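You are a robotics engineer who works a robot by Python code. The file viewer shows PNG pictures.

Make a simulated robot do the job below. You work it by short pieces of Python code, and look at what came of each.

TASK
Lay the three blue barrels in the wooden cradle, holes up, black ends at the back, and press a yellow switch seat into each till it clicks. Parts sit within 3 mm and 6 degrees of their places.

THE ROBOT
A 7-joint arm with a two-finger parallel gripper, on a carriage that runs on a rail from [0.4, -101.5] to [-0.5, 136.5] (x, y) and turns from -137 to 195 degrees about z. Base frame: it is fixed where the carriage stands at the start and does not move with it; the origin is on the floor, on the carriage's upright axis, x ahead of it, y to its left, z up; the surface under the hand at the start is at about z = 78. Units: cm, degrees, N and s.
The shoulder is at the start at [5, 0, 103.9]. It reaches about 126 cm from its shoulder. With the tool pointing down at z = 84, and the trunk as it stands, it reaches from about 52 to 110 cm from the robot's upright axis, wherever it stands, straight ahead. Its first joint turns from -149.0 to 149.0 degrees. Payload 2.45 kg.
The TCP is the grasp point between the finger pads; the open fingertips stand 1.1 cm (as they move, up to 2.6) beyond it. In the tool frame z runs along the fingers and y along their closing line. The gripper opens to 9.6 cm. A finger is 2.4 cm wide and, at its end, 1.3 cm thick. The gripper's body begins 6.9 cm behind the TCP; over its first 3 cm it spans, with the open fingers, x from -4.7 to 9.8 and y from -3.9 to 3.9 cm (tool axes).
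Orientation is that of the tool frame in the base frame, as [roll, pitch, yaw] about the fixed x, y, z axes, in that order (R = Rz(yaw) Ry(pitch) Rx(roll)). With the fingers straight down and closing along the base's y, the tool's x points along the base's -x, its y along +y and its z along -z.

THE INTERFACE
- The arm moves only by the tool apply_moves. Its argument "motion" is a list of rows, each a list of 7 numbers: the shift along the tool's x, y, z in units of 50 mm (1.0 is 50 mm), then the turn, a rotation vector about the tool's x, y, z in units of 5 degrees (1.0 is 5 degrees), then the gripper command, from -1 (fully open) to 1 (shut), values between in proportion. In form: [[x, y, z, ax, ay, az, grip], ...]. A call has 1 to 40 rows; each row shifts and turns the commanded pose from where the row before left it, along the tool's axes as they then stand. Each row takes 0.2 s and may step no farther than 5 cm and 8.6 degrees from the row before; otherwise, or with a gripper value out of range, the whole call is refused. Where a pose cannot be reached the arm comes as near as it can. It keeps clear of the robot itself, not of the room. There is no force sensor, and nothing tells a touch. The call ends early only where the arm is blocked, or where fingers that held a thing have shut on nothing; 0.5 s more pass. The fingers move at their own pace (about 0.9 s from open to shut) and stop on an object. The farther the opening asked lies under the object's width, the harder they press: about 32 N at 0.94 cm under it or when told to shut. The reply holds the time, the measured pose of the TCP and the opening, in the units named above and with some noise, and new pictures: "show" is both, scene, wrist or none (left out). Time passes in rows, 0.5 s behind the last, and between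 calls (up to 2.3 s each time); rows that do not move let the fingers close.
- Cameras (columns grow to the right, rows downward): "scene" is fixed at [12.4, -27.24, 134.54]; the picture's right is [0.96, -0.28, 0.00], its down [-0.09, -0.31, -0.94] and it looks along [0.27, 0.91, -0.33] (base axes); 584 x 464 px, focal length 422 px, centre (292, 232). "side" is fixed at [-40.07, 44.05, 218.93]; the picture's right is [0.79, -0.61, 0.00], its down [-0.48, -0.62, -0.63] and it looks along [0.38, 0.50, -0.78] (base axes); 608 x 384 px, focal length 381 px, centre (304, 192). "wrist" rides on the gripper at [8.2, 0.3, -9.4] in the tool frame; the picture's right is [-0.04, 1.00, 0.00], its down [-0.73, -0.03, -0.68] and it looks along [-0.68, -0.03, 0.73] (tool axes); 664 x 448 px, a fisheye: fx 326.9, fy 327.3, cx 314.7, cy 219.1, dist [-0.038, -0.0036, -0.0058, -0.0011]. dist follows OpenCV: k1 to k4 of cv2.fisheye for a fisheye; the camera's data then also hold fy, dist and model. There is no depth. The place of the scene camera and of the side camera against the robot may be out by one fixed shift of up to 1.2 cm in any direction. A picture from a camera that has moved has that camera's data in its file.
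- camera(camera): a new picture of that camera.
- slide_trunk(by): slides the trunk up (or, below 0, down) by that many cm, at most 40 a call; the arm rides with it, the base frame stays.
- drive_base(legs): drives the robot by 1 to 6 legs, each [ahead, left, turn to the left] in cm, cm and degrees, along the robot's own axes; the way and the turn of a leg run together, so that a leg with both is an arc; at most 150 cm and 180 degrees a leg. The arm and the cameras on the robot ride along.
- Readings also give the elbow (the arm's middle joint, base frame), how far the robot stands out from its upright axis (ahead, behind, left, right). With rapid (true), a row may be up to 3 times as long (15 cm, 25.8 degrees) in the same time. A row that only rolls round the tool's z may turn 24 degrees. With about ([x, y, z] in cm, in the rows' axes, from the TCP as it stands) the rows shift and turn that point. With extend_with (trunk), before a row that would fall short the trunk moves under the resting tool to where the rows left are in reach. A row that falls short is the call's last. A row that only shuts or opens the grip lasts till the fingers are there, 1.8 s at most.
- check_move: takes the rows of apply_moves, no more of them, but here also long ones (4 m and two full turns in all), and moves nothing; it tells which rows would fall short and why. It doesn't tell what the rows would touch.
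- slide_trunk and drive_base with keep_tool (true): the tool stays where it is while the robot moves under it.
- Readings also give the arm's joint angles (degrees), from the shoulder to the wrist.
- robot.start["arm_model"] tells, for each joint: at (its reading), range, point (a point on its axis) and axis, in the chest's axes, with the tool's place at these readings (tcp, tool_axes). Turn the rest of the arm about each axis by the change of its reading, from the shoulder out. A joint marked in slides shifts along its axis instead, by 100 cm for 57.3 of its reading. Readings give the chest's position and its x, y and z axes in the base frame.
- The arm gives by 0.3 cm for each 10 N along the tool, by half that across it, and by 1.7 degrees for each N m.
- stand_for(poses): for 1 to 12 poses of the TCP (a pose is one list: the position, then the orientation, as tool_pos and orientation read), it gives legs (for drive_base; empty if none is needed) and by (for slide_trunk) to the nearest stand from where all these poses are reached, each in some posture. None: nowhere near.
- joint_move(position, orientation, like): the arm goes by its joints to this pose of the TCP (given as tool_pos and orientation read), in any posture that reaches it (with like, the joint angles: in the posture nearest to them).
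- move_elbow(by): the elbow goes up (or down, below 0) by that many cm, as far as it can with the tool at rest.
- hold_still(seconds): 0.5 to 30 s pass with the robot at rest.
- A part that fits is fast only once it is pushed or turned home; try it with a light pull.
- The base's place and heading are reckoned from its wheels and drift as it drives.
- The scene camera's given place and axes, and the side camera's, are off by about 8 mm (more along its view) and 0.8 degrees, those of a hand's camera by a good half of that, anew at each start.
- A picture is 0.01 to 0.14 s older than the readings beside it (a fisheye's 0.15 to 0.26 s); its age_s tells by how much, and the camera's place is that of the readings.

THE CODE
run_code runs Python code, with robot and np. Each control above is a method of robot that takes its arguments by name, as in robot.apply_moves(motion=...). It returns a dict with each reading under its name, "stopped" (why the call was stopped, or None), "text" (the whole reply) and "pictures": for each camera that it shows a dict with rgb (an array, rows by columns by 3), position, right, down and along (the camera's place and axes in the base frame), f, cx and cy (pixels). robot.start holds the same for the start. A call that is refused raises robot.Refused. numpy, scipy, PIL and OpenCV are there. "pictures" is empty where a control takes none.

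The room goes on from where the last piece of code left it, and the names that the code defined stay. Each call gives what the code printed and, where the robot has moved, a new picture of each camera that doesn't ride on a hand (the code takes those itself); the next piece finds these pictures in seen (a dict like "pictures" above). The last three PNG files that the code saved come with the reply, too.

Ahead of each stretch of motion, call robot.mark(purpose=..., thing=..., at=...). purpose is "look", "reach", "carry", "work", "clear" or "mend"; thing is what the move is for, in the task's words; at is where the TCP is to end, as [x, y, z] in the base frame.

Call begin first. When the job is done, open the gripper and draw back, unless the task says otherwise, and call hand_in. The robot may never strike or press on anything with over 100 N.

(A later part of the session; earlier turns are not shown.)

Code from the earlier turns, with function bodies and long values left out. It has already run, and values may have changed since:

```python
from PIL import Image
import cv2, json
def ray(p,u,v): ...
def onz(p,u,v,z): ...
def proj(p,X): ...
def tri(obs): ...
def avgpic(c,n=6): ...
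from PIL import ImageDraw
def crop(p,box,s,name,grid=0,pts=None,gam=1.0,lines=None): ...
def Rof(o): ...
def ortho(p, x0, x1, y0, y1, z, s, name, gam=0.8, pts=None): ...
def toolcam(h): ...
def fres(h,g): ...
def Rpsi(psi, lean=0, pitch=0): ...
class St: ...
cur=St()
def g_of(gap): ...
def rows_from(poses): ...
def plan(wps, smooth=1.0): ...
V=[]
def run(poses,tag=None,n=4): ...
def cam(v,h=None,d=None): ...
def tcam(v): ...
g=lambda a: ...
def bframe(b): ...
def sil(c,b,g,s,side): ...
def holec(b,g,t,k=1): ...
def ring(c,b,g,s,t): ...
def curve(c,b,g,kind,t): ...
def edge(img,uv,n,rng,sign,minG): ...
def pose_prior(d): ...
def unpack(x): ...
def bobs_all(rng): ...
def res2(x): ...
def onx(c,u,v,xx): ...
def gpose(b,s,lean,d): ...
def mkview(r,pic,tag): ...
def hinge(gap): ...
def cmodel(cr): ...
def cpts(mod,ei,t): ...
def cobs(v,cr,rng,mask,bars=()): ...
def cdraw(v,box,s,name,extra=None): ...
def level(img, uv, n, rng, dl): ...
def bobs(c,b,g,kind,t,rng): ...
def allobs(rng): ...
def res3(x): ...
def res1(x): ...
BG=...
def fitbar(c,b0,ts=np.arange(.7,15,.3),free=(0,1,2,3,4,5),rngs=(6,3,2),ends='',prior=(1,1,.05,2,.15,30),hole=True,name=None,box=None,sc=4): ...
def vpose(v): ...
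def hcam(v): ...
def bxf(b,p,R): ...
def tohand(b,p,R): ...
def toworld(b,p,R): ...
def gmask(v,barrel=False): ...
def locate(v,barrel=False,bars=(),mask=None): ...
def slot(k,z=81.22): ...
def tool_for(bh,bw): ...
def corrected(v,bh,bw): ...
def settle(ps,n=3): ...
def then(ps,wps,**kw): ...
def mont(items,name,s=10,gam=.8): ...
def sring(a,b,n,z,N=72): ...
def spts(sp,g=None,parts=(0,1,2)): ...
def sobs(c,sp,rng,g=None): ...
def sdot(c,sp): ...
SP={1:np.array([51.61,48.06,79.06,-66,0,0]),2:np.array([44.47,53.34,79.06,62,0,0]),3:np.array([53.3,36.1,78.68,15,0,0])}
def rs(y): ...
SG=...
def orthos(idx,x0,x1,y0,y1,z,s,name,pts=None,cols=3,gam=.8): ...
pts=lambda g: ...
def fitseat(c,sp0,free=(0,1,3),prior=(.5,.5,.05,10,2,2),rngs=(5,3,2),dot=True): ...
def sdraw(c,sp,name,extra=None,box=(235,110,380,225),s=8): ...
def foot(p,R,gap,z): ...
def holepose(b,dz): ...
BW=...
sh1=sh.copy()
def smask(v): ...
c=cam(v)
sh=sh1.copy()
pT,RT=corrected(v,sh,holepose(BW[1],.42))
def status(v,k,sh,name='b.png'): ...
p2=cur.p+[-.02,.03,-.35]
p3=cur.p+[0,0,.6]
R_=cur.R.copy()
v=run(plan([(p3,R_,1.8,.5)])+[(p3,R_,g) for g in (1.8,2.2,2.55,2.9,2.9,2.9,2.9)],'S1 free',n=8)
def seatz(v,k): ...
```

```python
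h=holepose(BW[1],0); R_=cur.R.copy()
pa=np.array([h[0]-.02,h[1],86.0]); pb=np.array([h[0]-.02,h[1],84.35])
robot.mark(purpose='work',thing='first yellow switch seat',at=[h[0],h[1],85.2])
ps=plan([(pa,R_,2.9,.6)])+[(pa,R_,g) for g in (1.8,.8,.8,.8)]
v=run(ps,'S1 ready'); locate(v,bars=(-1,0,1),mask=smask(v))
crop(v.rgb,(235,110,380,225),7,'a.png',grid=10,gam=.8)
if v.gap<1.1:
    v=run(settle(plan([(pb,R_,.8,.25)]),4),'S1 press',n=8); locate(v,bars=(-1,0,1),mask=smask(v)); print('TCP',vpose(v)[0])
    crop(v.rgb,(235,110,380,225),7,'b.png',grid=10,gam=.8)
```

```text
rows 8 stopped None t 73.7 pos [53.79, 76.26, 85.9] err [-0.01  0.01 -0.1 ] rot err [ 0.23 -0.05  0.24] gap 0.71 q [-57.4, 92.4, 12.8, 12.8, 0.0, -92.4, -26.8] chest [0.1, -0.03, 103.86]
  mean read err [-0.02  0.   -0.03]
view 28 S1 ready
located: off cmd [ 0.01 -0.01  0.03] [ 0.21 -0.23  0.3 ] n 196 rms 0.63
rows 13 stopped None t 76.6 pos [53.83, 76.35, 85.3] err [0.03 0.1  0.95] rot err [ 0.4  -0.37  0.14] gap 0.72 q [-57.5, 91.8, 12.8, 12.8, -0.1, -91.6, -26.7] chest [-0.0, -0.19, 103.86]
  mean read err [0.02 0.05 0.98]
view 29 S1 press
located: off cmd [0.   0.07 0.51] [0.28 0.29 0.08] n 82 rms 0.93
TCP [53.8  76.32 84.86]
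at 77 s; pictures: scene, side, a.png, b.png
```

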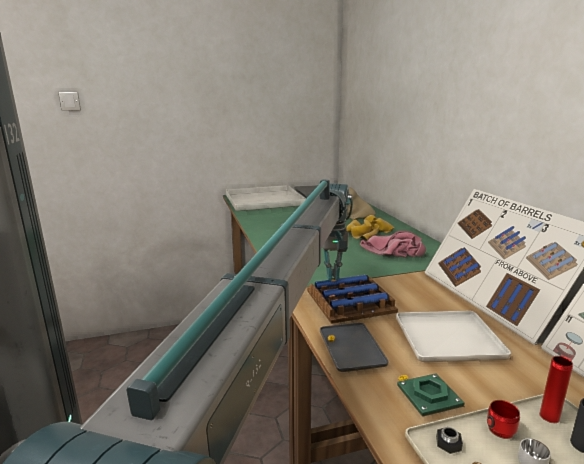

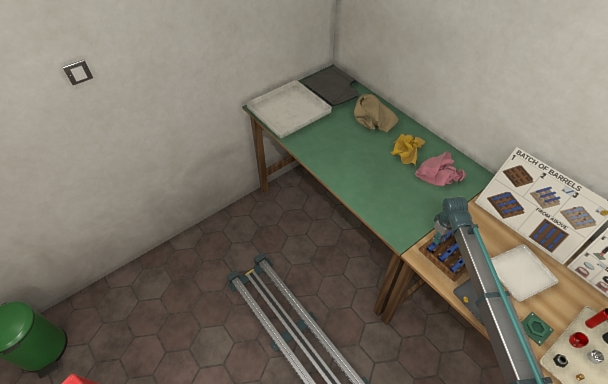

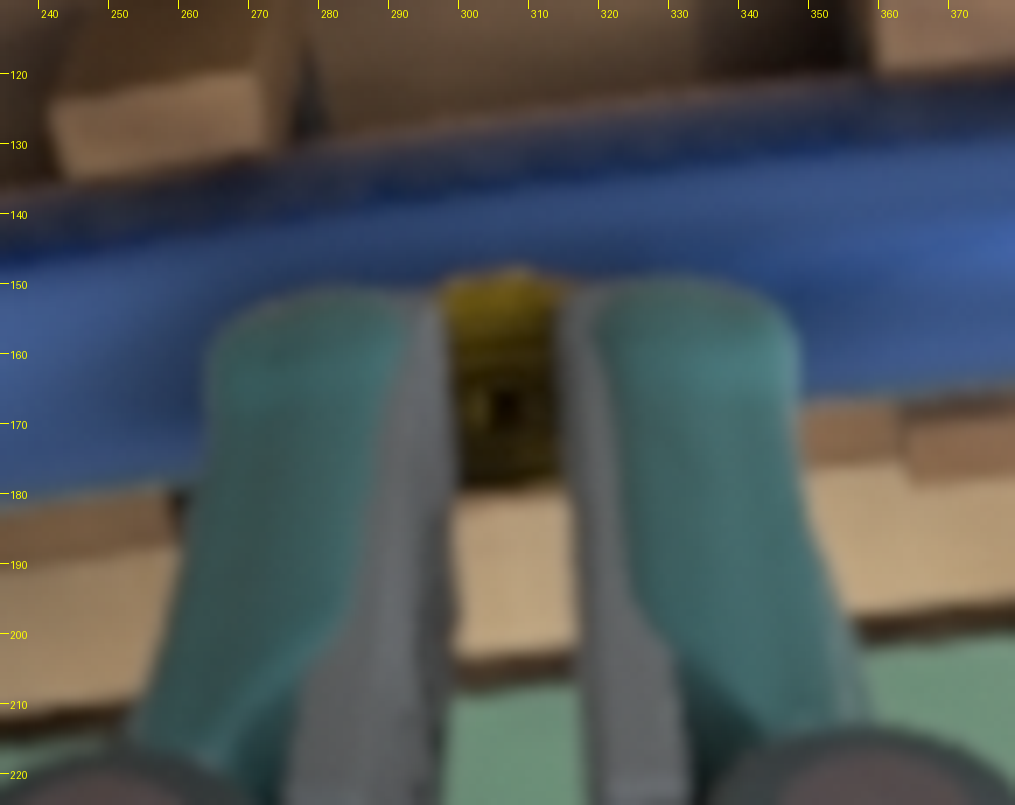

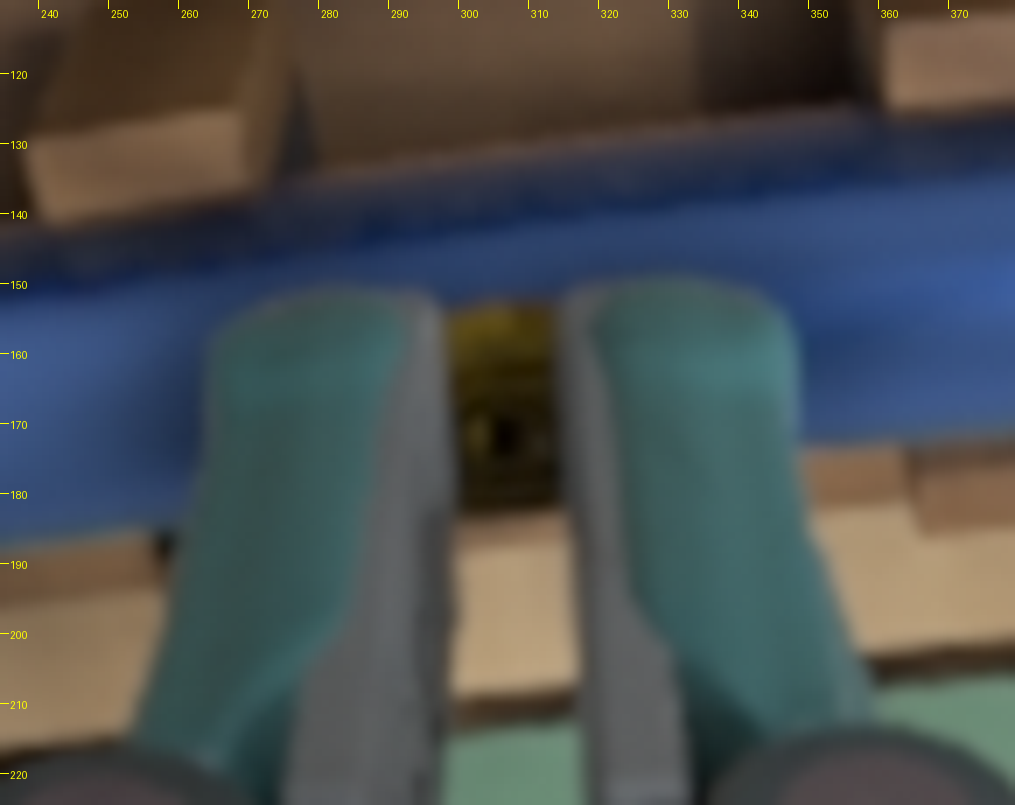

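```python
def loc2(v):
    v.p=v.pr.copy(); v.p[:2]=(v.p[:2]+v.pc[:2])/2; v.R=v.Rm; v.d=np.zeros(6); locate(v,bars=(-1,0,1),mask=smask(v)); locate(v,bars=(-1,0,1),mask=smask(v)); print(v.tag,'TCP',vpose(v)[0])
for i in (25,26,27,28,29): loc2(V[i]); seatz(V[i],1)
crop(avgpic('scene'),(305,245,385,305),12,'c.png',grid=10,gam=.7)
```

```text
located: off cmd [0.   0.   0.16] [ 0.34 -0.15  0.33] n 198 rms 0.68
located: off cmd [0.   0.   0.16] [ 0.34 -0.15  0.33] n 198 rms 0.68
S1 in TCP [53.81 75.74 85.1 ]
slot 1 dot [307.52 189.41] from hole [ 0.06 -0.01  0.56]
located: off cmd [ 0.02 -0.01  0.49] [ 0.49 -0.33  0.32] n 193 rms 0.65
located: off cmd [ 0.02 -0.01  0.49] [ 0.49 -0.33  0.32] n 193 rms 0.65
S1 push TCP [53.8  75.76 85.09]
slot 1 dot [307.54 189.4 ] from hole [ 0.05 -0.01  0.58]
located: off cmd [ 0.02 -0.01  0.03] [ 0.3  -0.26  0.3 ] n 200 rms 0.65
located: off cmd [ 0.02 -0.01  0.03] [ 0.3  -0.26  0.3 ] n 200 rms 0.65
S1 free TCP [53.81 75.76 85.22]
slot 1 dot [308.33 187.26] from hole [ 0.03 -0.    0.55]
located: off cmd [ 0.01 -0.02  0.03] [ 0.25 -0.23  0.31] n 196 rms 0.63
located: off cmd [ 0.01 -0.02  0.03] [ 0.25 -0.23  0.31] n 196 rms 0.63
S1 ready TCP [53.81 76.23 86.03]
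slot 1 dot [306.94 167.72] from hole [ 0.03 -0.01  0.53]
located: off cmd [-0.04  0.03  0.98] [ 0.5  -0.6   0.27] n 199 rms 0.67
located: off cmd [-0.04  0.03  0.98] [ 0.5  -0.6   0.27] n 199 rms 0.67
S1 press TCP [53.76 76.28 85.33]
slot 1 dot [306.86 171.91] from hole [-0.01  0.    0.25]
at 77 s; pictures: c.png
```

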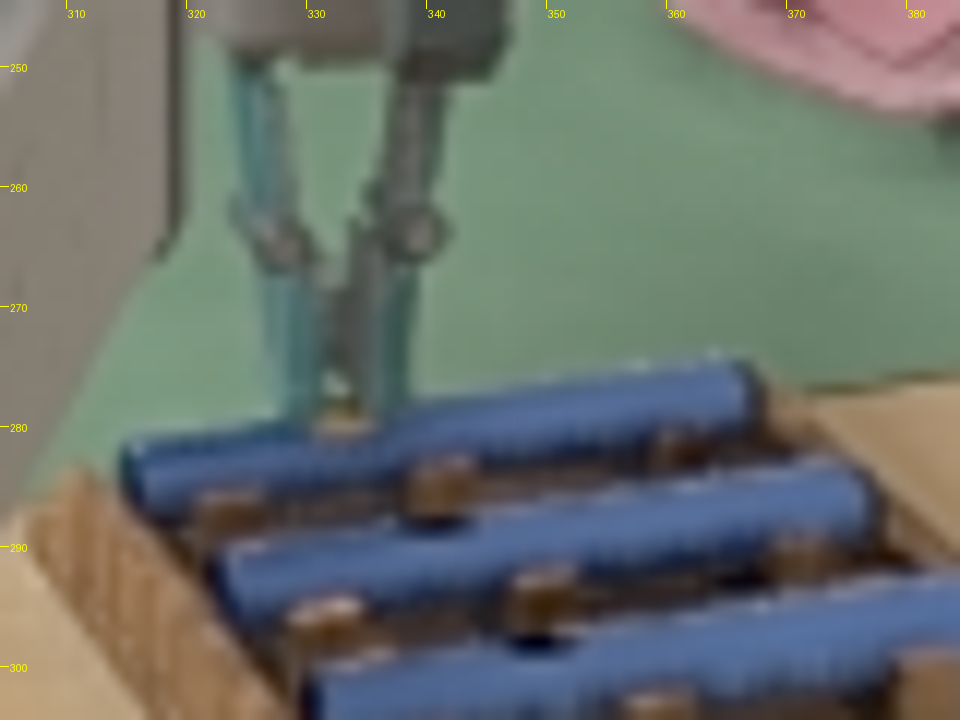

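```python
v=run(settle(plan([(cur.p+[0,0,-.4],cur.R,.8,.25)]),3),'S1 press2',n=8); loc2(v); seatz(v,1)
crop(v.rgb,(235,110,380,225),7,'b.png',grid=10,gam=.7)
```

```text
rows 7 stopped None t 78.1 pos [53.83, 76.3, 85.29] err [0.03 0.05 1.34] rot err [ 0.5  -0.38  0.24] gap 0.72 q [-57.4, 91.8, 12.8, 12.8, 0.0, -91.4, -26.7] chest [-0.03, -0.23, 103.87]
  mean read err [-0.01  0.01  1.31]
view 30 S1 press2
located: off cmd [-0.04 -0.02  1.31] [ 0.6  -0.55  0.28] n 197 rms 0.69
located: off cmd [-0.04 -0.02  1.31] [ 0.6  -0.55  0.28] n 197 rms 0.69
S1 press2 TCP [53.76 76.23 85.26]
slot 1 dot [306.72 172.36] from hole [-0.    0.    0.14]
at 78 s; pictures: scene, side, b.png
```

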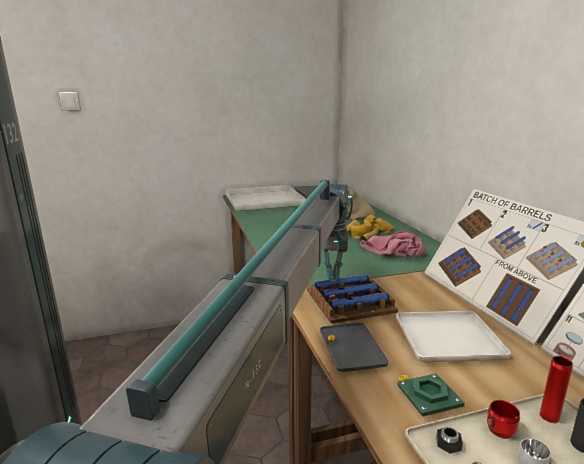

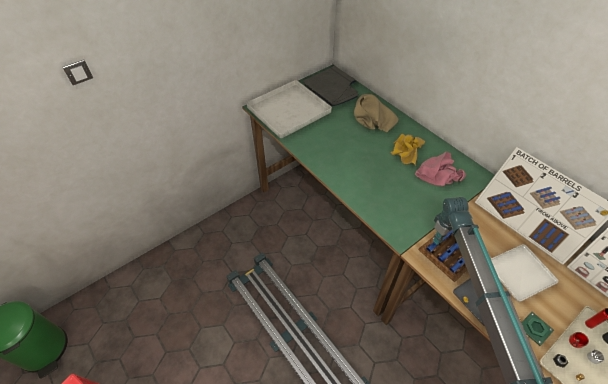

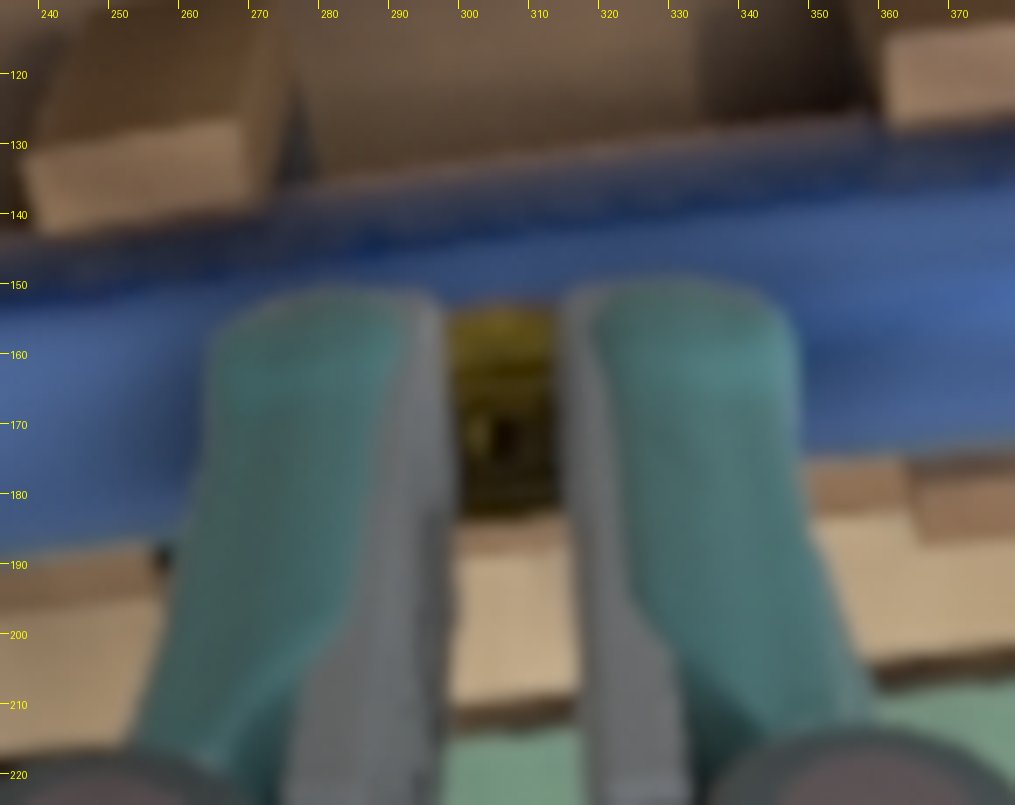

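```python
v=run(settle(plan([(cur.p+[0,0,-.35],cur.R,.8,.25)]),3),'S1 press3',n=8); loc2(v); seatz(v,1)
def shift(a,b,box):
    g=lambda im:np.log(im.mean(2)+5).astype(np.float32)[box[1]:box[3],box[0]:box[2]]
    try: return cv2.findTransformECC(g(a.rgb),g(b.rgb),np.eye(2,3,dtype=np.float32),cv2.MOTION_TRANSLATION)[1][:,2]
    except Exception as e: return None
for i in (28,29,30): print(i,'post',shift(V[i],V[i+1],(228,100,285,140)),'post2',shift(V[i],V[i+1],(350,90,405,123)),'barrel end',shift(V[i],V[i+1],(100,160,160,215)),'seat',shift(V[i],V[i+1],(299,148,314,188)))
crop(v.rgb,(235,110,380,225),7,'b.png',grid=10,gam=.7)
```

```text
rows 7 stopped None t 79.6 pos [53.78, 76.28, 85.2] err [-0.02  0.03  1.6 ] rot err [ 0.58 -0.49  0.24] gap 0.72 q [-57.4, 91.7, 12.8, 12.8, -0.1, -91.3, -26.7] chest [-0.04, -0.08, 103.77]
  mean read err [-0.04 -0.01  1.61]
view 31 S1 press3
located: off cmd [-0.05 -0.03  1.65] [ 0.68 -0.64  0.29] n 198 rms 0.68
located: off cmd [-0.05 -0.03  1.65] [ 0.68 -0.64  0.29] n 198 rms 0.68
S1 press3 TCP [53.75 76.22 85.25]
slot 1 dot [306.68 172.34] from hole [-0.01  0.    0.12]
28 post [-2.99  5.06] post2 [2.17 4.96] barrel end [-5.39  4.95] seat [0.52 3.47]
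29 post [-0.3   1.77] post2 [0.41 1.66] barrel end [-0.22  1.2 ] seat [-0.09  0.87]
30 post [-0.12  0.23] post2 [0.02 0.3 ] barrel end [-0.01  0.01] seat [-0.06 -0.03]
at 80 s; pictures: scene, side, b.png
```

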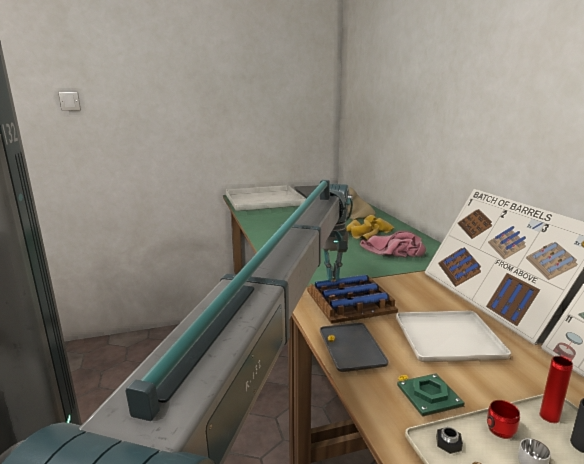

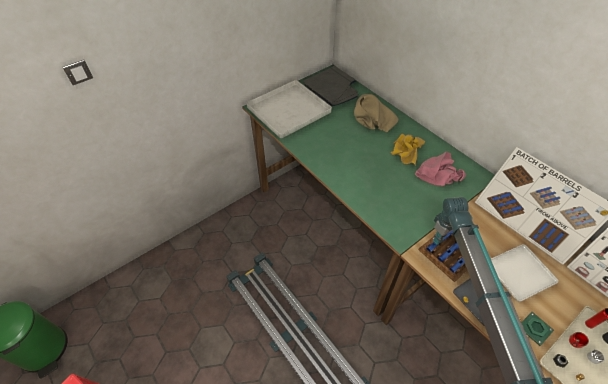

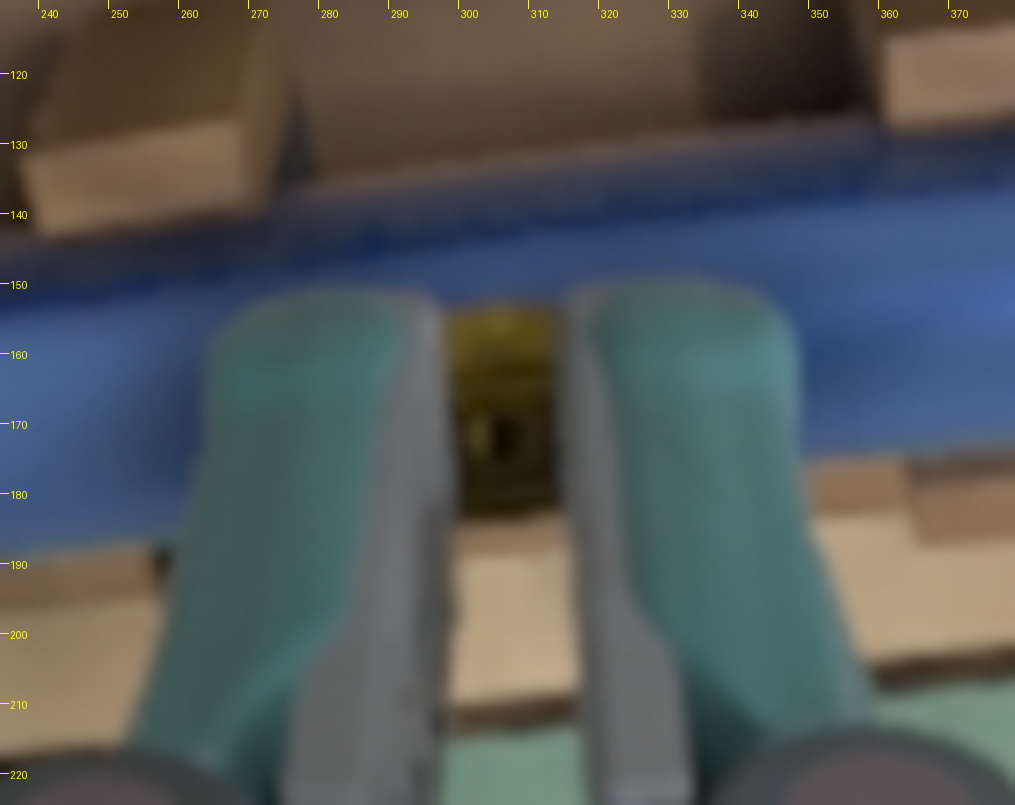

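```python
R_=cur.R.copy(); xy=cur.p[:2].copy(); Z=lambda z:np.r_[xy,z]
robot.mark(purpose='work',thing='first yellow switch seat',at=Z(85.15).tolist())
ps=plan([(Z(85.5),R_,.8,.7)])+[(Z(85.5),R_,g) for g in (1.8,2.9,2.9)]+[(Z(85.3),R_,2.9)]+[(Z(85.12),R_,2.9)]*4
v=run(ps,'S1 around',n=8); loc2(v); seatz(v,1)
crop(v.rgb,(235,110,380,225),7,'b.png',grid=10,gam=.8)
fitseat(cam(v),holepose(BW[1],.2),rngs=(3,2));
```

```text
rows 13 stopped None t 82.7 pos [53.84, 76.41, 85.06] err [ 0.04  0.16 -0.06] rot err [ 0.22 -0.15  0.14] gap 2.87 q [-57.4, 91.8, 12.8, 12.8, 0.0, -91.7, -26.7] chest [0.06, 0.08, 103.89]
  mean read err [0.01 0.08 0.02]
view 32 S1 around
located: off cmd [-0.02  0.04 -0.03] [ 0.31 -0.31  0.29] n 199 rms 0.63
located: off cmd [-0.02  0.04 -0.03] [ 0.31 -0.31  0.29] n 199 rms 0.63
S1 around TCP [53.78 76.29 85.09]
slot 1 dot [307.41 174.74] from hole [-0.03  0.01  0.22]
seat [53.82 76.23 82.6   4.96  0.    0.  ] rms 1.10 n 32 dot [307.41 174.75] [-0.94 -0.83]
at 83 s; pictures: scene, side, b.png
```

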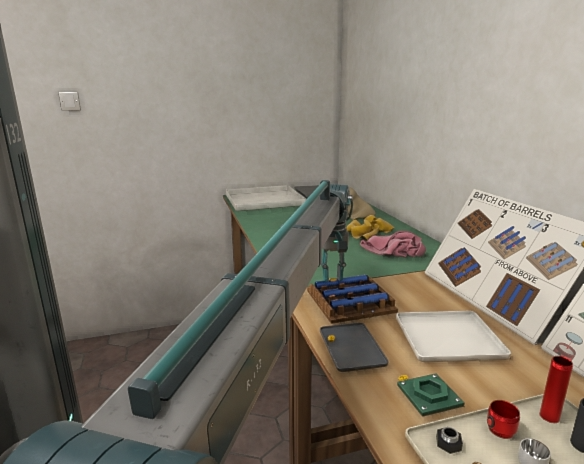

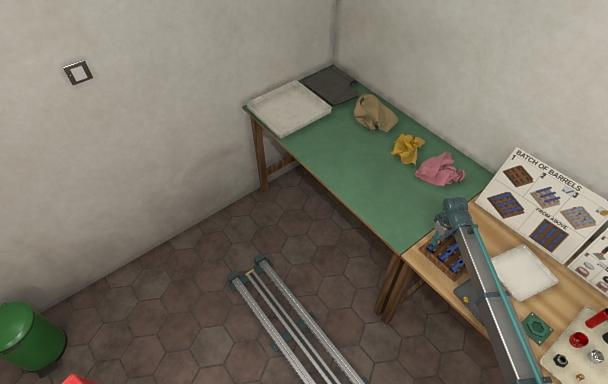

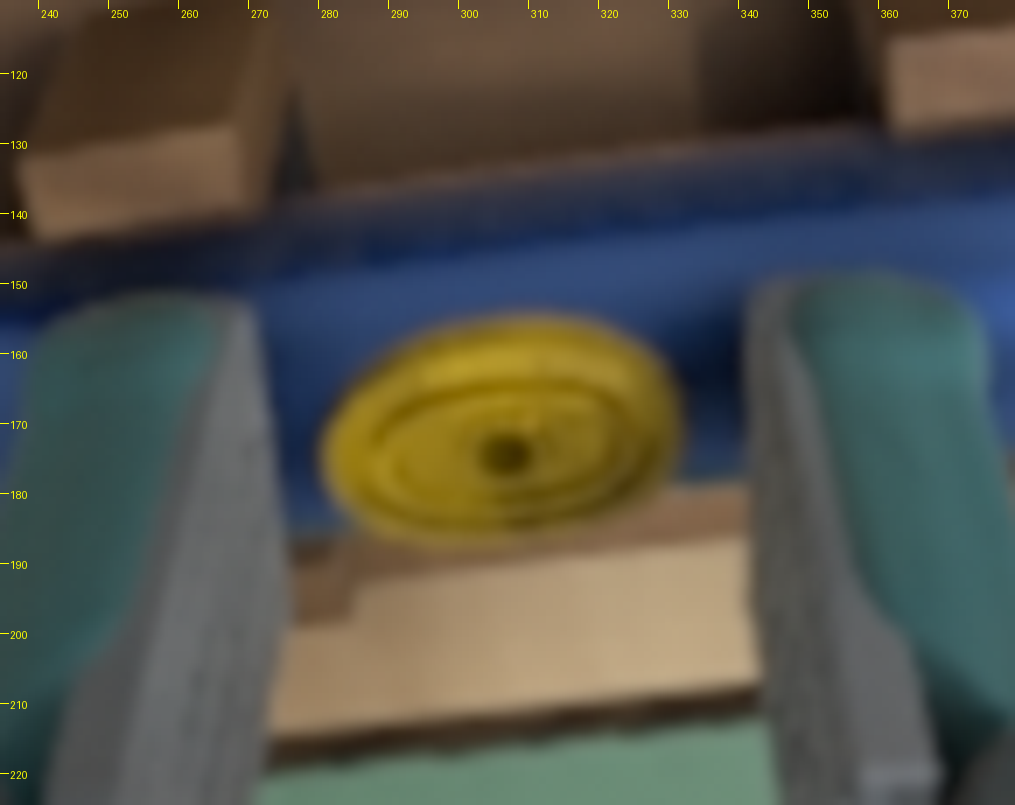

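```python
def srect(c,sp,dz=-.05,s=130,half=(1.6,1.3)):
    o,M=bframe(sp); a=np.arange(-half[0],half[0],1/s); b_=np.arange(half[1],-half[1],-1/s); A_,B_=np.meshgrid(a,b_)
    uv=proj(c,o+np.stack([A_.ravel(),B_.ravel(),np.full(A_.size,dz)],1)@M.T).astype(np.float32)
    return cv2.remap(c['rgb'].astype(np.float32),uv[:,0].reshape(A_.shape),uv[:,1].reshape(A_.shape),cv2.INTER_CUBIC),A_,B_
def syaw(c,sp,dz=-.05):
    a,A_,B_=srect(c,sp,dz); f=(a[...,1]-a[...,2])/(a[...,1]+a[...,2]+10); out=[]
    for th in (.36,.45):
        m=(f>th).astype(np.uint8); n,lab,stt,_=cv2.connectedComponentsWithStats(m); m=(lab==1+np.argmax(stt[1:,4])).astype(np.uint8)
        cv2.fillConvexPoly(m,cv2.convexHull(cv2.findNonZero(m)),1); m=m>0
        Cv=np.cov(A_[m],B_[m]); out.append([A_[m].mean(),B_[m].mean(),np.degrees(.5*np.arctan2(2*Cv[0,1],Cv[0,0]-Cv[1,1])),*(2*np.sqrt(np.linalg.eigvalsh(Cv)))])
    return a,np.array(out)
def sshow(items,name):
    ims=[]
    for i,sp in items:
        a,o=syaw(cam(V[i]),sp); print(i,V[i].tag,o.round(2).tolist())
        im=Image.fromarray((255*np.clip(a/np.percentile(a[90:250,100:320,0],98)*.85,0,1)).astype(np.uint8)); d=ImageDraw.Draw(im); w,h=im.size
        d.line([(0,h/2),(w,h/2)],fill=(255,0,0)); d.line([(w/2,0),(w/2,h)],fill=(255,0,0))
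        for q in sring(SG[0],SG[1],SG[2],0): d.ellipse([w/2+q[0]*130-1,h/2-q[1]*130-1,w/2+q[0]*130+1,h/2-q[1]*130+1],fill=(0,255,0))
        d.text((4,4),V[i].tag,fill=(255,255,255)); ims.append(im)
    o=Image.new('RGB',(w*3,h*((len(ims)+2)//3)))
    for j,im in enumerate(ims): o.paste(im,(w*(j%3),h*(j//3)))
    o.save(name)
sshow([(21,SP[1]),(22,SP[2]),(23,toworld(sh1,*vpose(V[23]))),(25,holepose(BW[1],.58)),(27,holepose(BW[1],.55)),(32,holepose(BW[1],.21))],'a.png')
```

```text
21 S1 near [[-0.05, -0.0, -0.84, 0.74, 1.15], [-0.07, -0.01, -2.05, 0.7, 1.11]]
22 S1 near2 [[-0.06, -0.07, 3.48, 0.76, 1.18], [-0.06, -0.08, 4.49, 0.71, 1.15]]
23 S1 grip [[-0.01, -0.12, 2.75, 0.84, 1.11], [-0.02, -0.13, 2.29, 0.8, 1.08]]
25 S1 in [[0.04, -0.15, 7.56, 0.83, 1.09], [0.05, -0.15, 6.68, 0.8, 1.05]]
27 S1 free [[0.05, -0.12, 8.29, 0.81, 1.1], [0.05, -0.13, 8.14, 0.79, 1.07]]
32 S1 around [[0.01, -0.09, 6.38, 0.79, 1.09], [0.01, -0.1, 5.36, 0.76, 1.06]]
at 83 s; pictures: a.png
```

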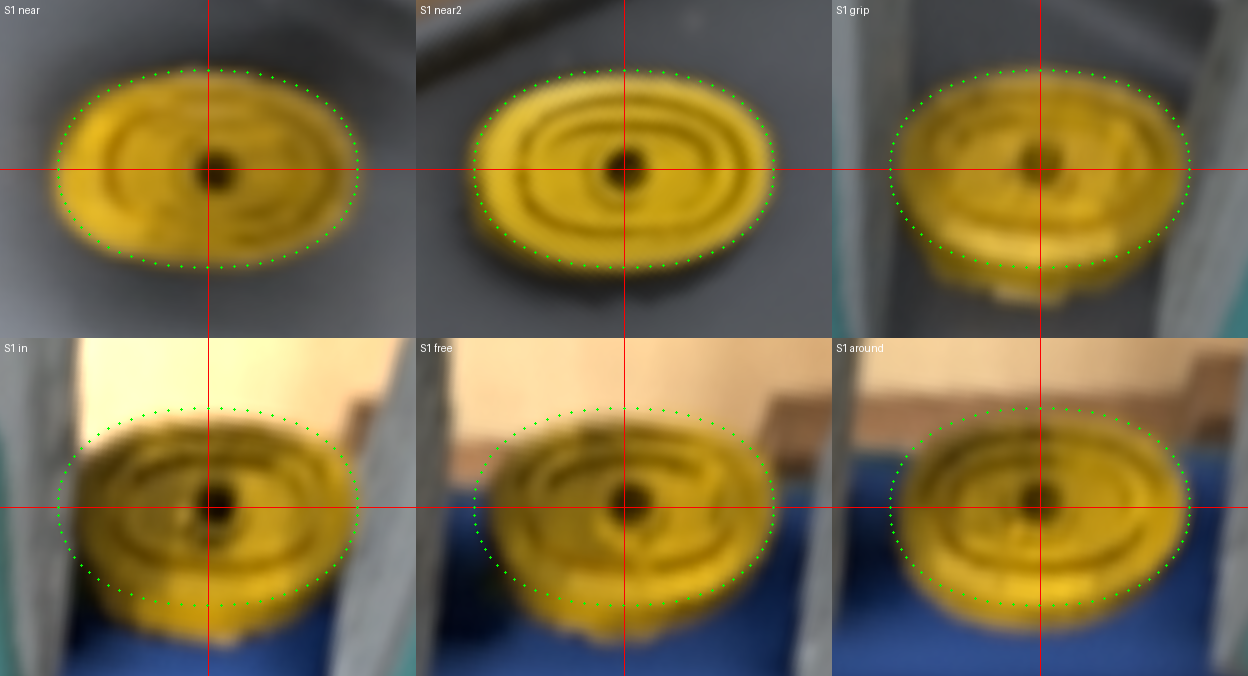

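```python
def pull(tag):
    z=cur.p[2]; a=V[-1]
    ps=[(Z(z+.02),R_,g) for g in (2.5,2.2,1.8,1.8,1.8)]+[(Z(z+dz),R_,1.8) for dz in (.1,.2,.3,.3,.3,.3,.3)]
    v=run(ps,tag,n=8); loc2(v)
    print('post',shift(a,v,(228,100,285,135)),'post2',shift(a,v,(350,90,405,120)),'barrel back',shift(a,v,(110,170,150,200)),'barrel front',shift(a,v,(400,130,440,165)),'seat',shift(a,v,(288,160,324,184)))
    mont([(a.rgb,(90,100,450,230))],'a.png',3.6); mont([(v.rgb,(90,100,450,230))],'b.png',3.6)
    return v
Cb=avgpic('scene'); v=pull('S1 pull'); seatz(v,1); Ca=avgpic('scene')
mont([(Cb['rgb'],(305,260,380,305)),(Ca['rgb'],(305,260,380,305))],'c.png',9,gam=.7)
```

```text
rows 12 stopped None t 85.9 pos [53.82, 76.33, 85.33] err [ 0.02  0.08 -0.09] rot err [ 0.22 -0.15  0.14] gap 1.78 q [-57.4, 92.0, 12.8, 12.8, 0.0, -91.9, -26.8] chest [0.06, 0.09, 103.89]
  mean read err [ 0.01  0.01 -0.06]
view 33 S1 pull
located: off cmd [ 0.03 -0.03 -0.1 ] [ 0.28 -0.28  0.27] n 196 rms 0.65
located: off cmd [ 0.03 -0.03 -0.1 ] [ 0.28 -0.28  0.27] n 196 rms 0.65
S1 pull TCP [53.82 76.22 85.32]
post [ 1.62 -0.6 ] post2 [-0.08 -0.55] barrel back [ 2.42 -2.78] barrel front [ 0.12 -3.25] seat [ 0.97 -1.98]
slot 1 dot [308.68 173.01] from hole [-0.03  0.01  0.23]
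at 86 s; pictures: scene, side, a.png, b.png, c.png
```

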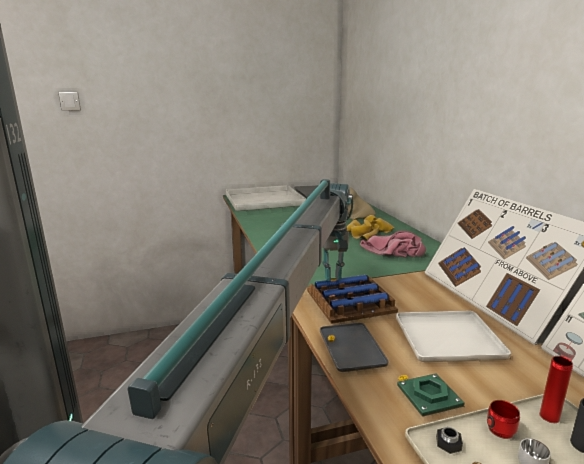

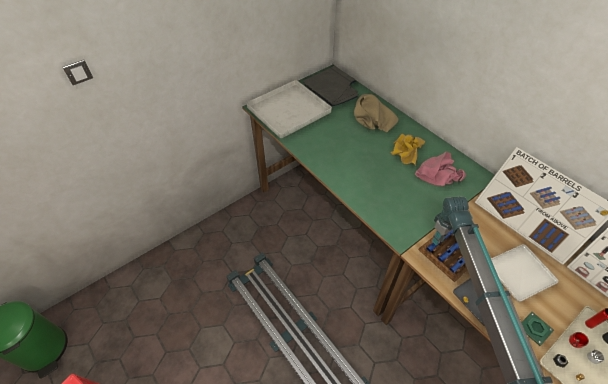

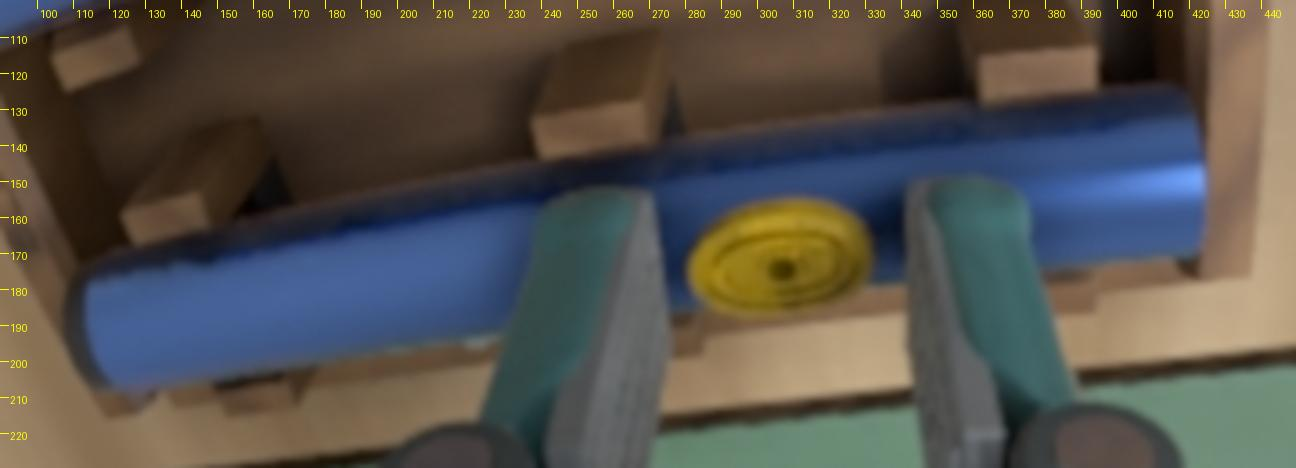

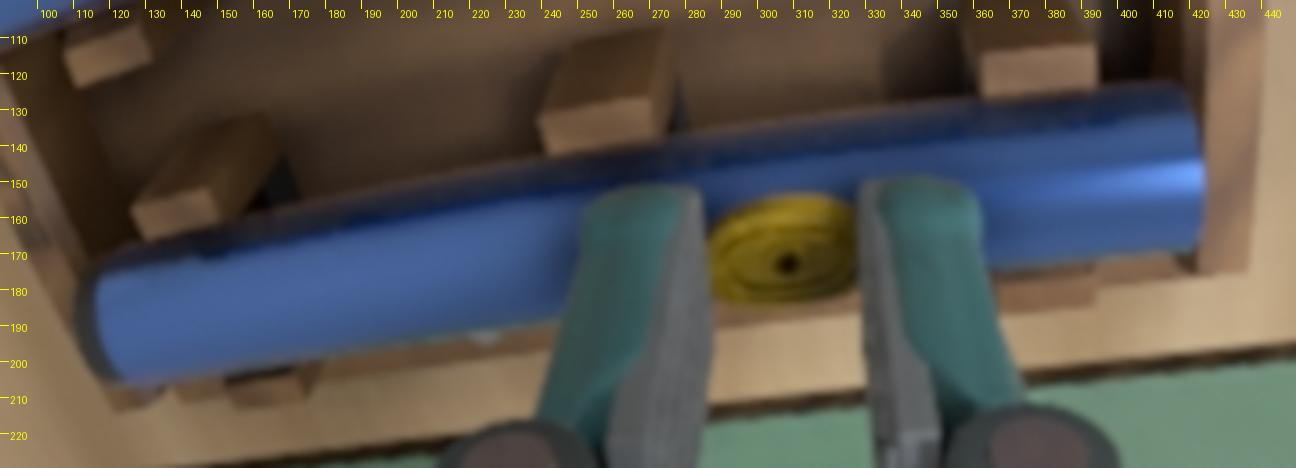

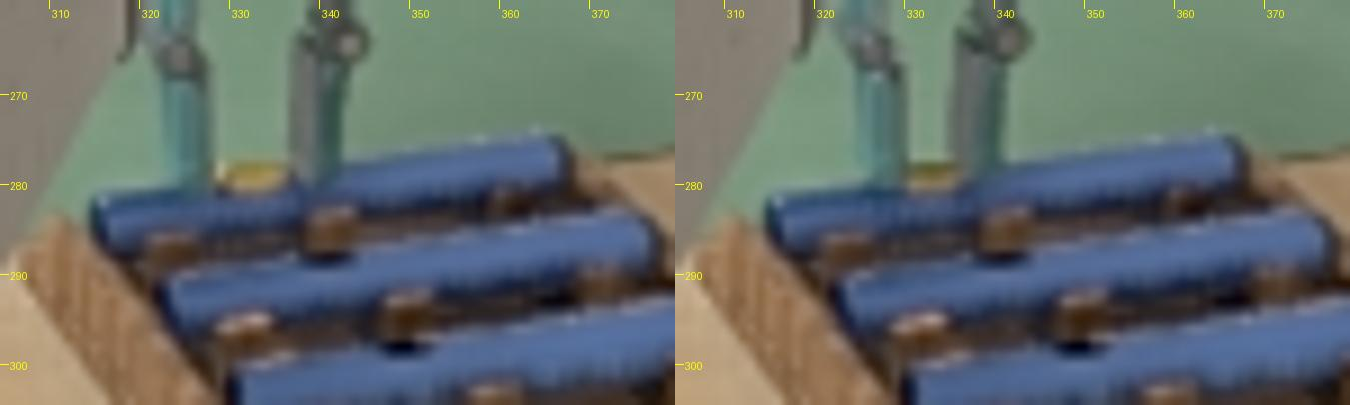

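```python
R_=Rpsi(.2); xy=np.array([53.78,76.22])
robot.mark(purpose='work',thing='first yellow switch seat',at=Z(84.95).tolist())
ps=plan([(Z(85.9),cur.R,2.3,.6),(Z(85.9),R_,2.3,1),(Z(85.55),R_,2.3,.4)])
v=run(settle(ps),'S1 side',n=8); loc2(v); seatz(v,1)
a=V[32]; q,e=tri([(cam(a),*sdot(cam(a),holepose(BW[1],.2))),(cam(v),*sdot(cam(v),holepose(BW[1],.2)))]); print(q,e,q-holepose(BW[1],0)[:3])
print('in hand',tohand(np.r_[q,0,0,0],*vpose(v)))
crop(v.rgb,(215,90,400,235),6,'b.png',grid=10,gam=.8)
sshow([(21,SP[1]),(len(V)-1,holepose(BW[1],.21))],'a.png')
```

```text
rows 17 stopped None t 89.6 pos [53.91, 76.36, 85.38] err [ 0.13  0.14 -0.17] rot err [-0.1 -0.1  0.1] gap 2.31 q [-57.4, 92.0, 12.8, 12.8, -0.1, -92.1, 57.1] chest [0.06, 0.09, 103.89]
  mean read err [ 0.1   0.14 -0.1 ]
view 34 S1 side
located: off cmd [ 0.17  0.09 -0.15] [-0.13 -0.23  0.11] n 252 rms 0.74
located: off cmd [ 0.17  0.09 -0.15] [-0.12 -0.23  0.11] n 252 rms 0.73
S1 side TCP [53.95 76.31 85.4 ]
slot 1 dot [305.16 170.47] from hole [-0.   -0.04  0.35]
[53.79 76.19 82.75] [0.03, 0.03] [-0.03 -0.06  0.35]
in hand [-0.17 -0.11 -2.65 -0.31  0.23 -0.12]
21 S1 near [[-0.05, -0.0, -0.84, 0.74, 1.15], [-0.07, -0.01, -2.05, 0.7, 1.11]]
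34 S1 side [[0.0, -0.02, -0.32, 0.7, 1.12], [-0.0, -0.02, -0.38, 0.67, 1.09]]
at 90 s; pictures: scene, side, b.png, a.png
```

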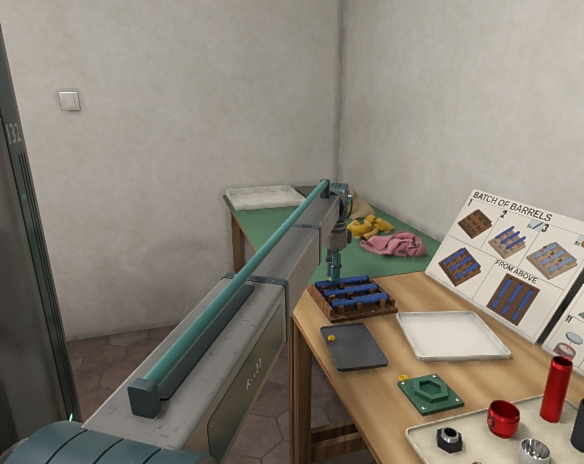

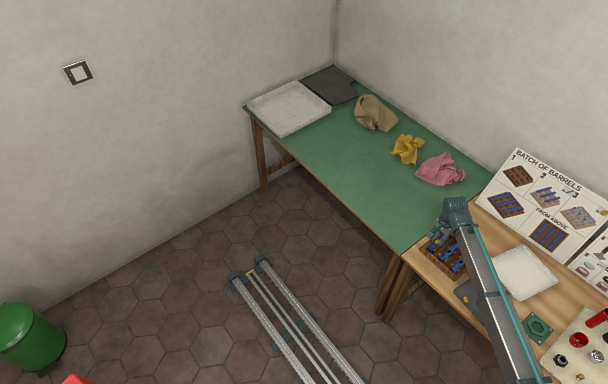

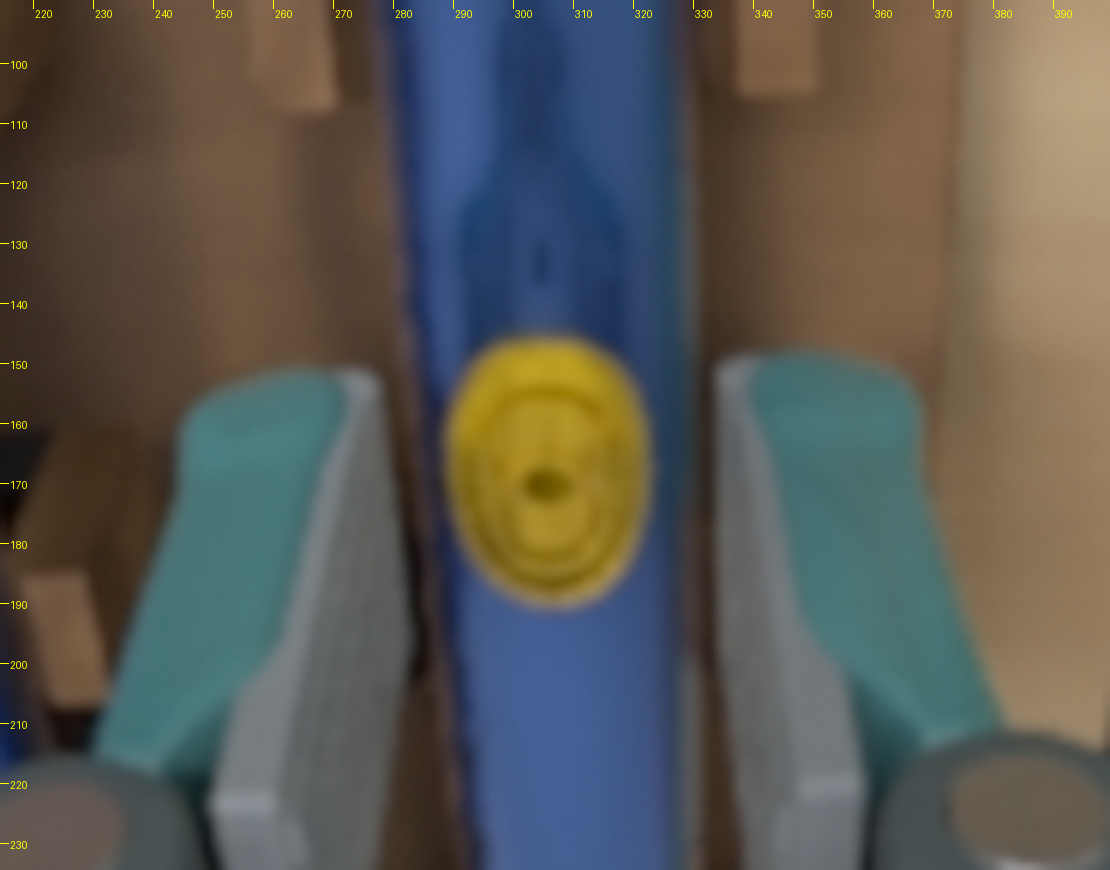

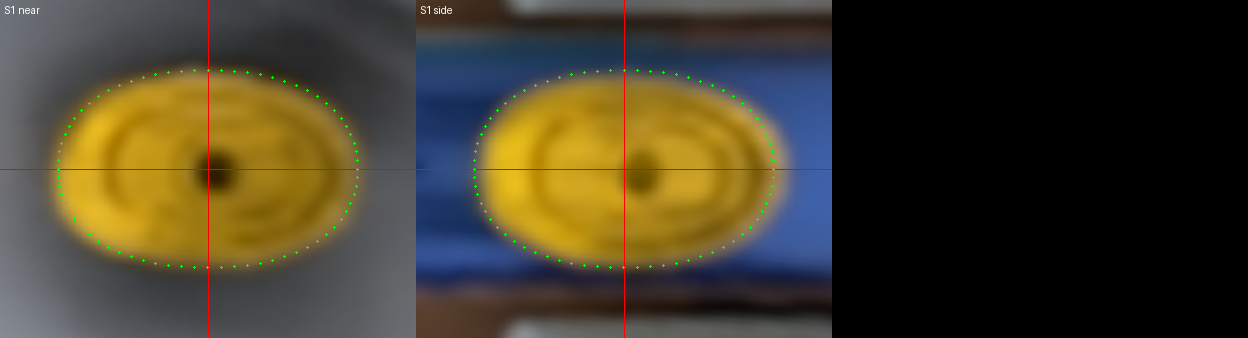

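```python
xy=cur.p[:2]+[-.12,-.10]
v=run(plan([(Z(85.03),R_,2.3,.3)])+[(Z(85.03),R_,g) for g in (2.3,1.9,1.55,1.2,1.2,1.2,1.2)],'S1 pinch',n=8); loc2(v); seatz(v,1); a=v; Cb=avgpic('scene')
if 1.35<v.gap<1.7:
    v=run([(Z(85.03+dz),R_,1.2) for dz in (.1,.2,.3,.3,.3,.3,.3)],'S1 pull2',n=8); loc2(v); seatz(v,1); Ca=avgpic('scene')
    mont([(Cb['rgb'],(305,260,380,305)),(Ca['rgb'],(305,260,380,305))],'c.png',9,gam=.7)
    print('barrel back',shift(a,v,(296,285,330,335)),'seat',shift(a,v,(295,150,318,195)),'neighbour',shift(a,v,(150,140,210,210)))
    A_,B_=St(),St(); A_.rgb=Cb['rgb']; B_.rgb=Ca['rgb']; print('scene back',shift(A_,B_,(348,270,370,280)),'front',shift(A_,B_,(311,277,324,285)))
mont([(a.rgb,(220,110,400,350)),(v.rgb,(220,110,400,350))],'a.png',4)
```

```text
rows 11 stopped None t 92.1 pos [53.68, 76.13, 84.92] err [ 0.02  0.01 -0.11] rot err [-0.1 -0.1  0.1] gap 1.45 q [-57.5, 91.7, 12.7, 12.7, -0.1, -91.8, 57.1] chest [0.06, 0.09, 103.89]
  mean read err [ 0.05  0.11 -0.11]
view 35 S1 pinch
located: off cmd [ 0.21  0.07 -0.14] [-0.09  0.05  0.23] n 289 rms 0.77
located: off cmd [ 0.22  0.07 -0.14] [-0.1   0.08  0.21] n 292 rms 0.78
S1 pinch TCP [53.88 76.19 84.89]
slot 1 dot [306.45 179.85] from hole [-0.01 -0.09  0.43]
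rows 7 stopped None t 93.6 pos [53.72, 76.19, 85.18] err [ 0.06  0.07 -0.15] rot err [-0.1 -0.1  0.1] gap 1.18 q [-57.5, 91.9, 12.7, 12.7, -0.1, -92.0, 57.1] chest [0.06, 0.09, 103.89]
  mean read err [ 0.1   0.14 -0.2 ]
view 36 S1 pull2
located: off cmd [ 0.2   0.08 -0.18] [-0.12 -0.07  0.24] n 277 rms 0.77
located: off cmd [ 0.21  0.08 -0.18] [-0.12 -0.02  0.22] n 287 rms 0.81
S1 pull2 TCP [53.87 76.2  85.15]
slot 1 dot [303.62 175.89] from hole [-0.02 -0.21  0.41]
barrel back [-1.2  -3.73] seat [-0.88 -3.66] neighbour [ 1.43 -3.35]
scene back None front None
at 94 s; pictures: scene, side, c.png, a.png
```

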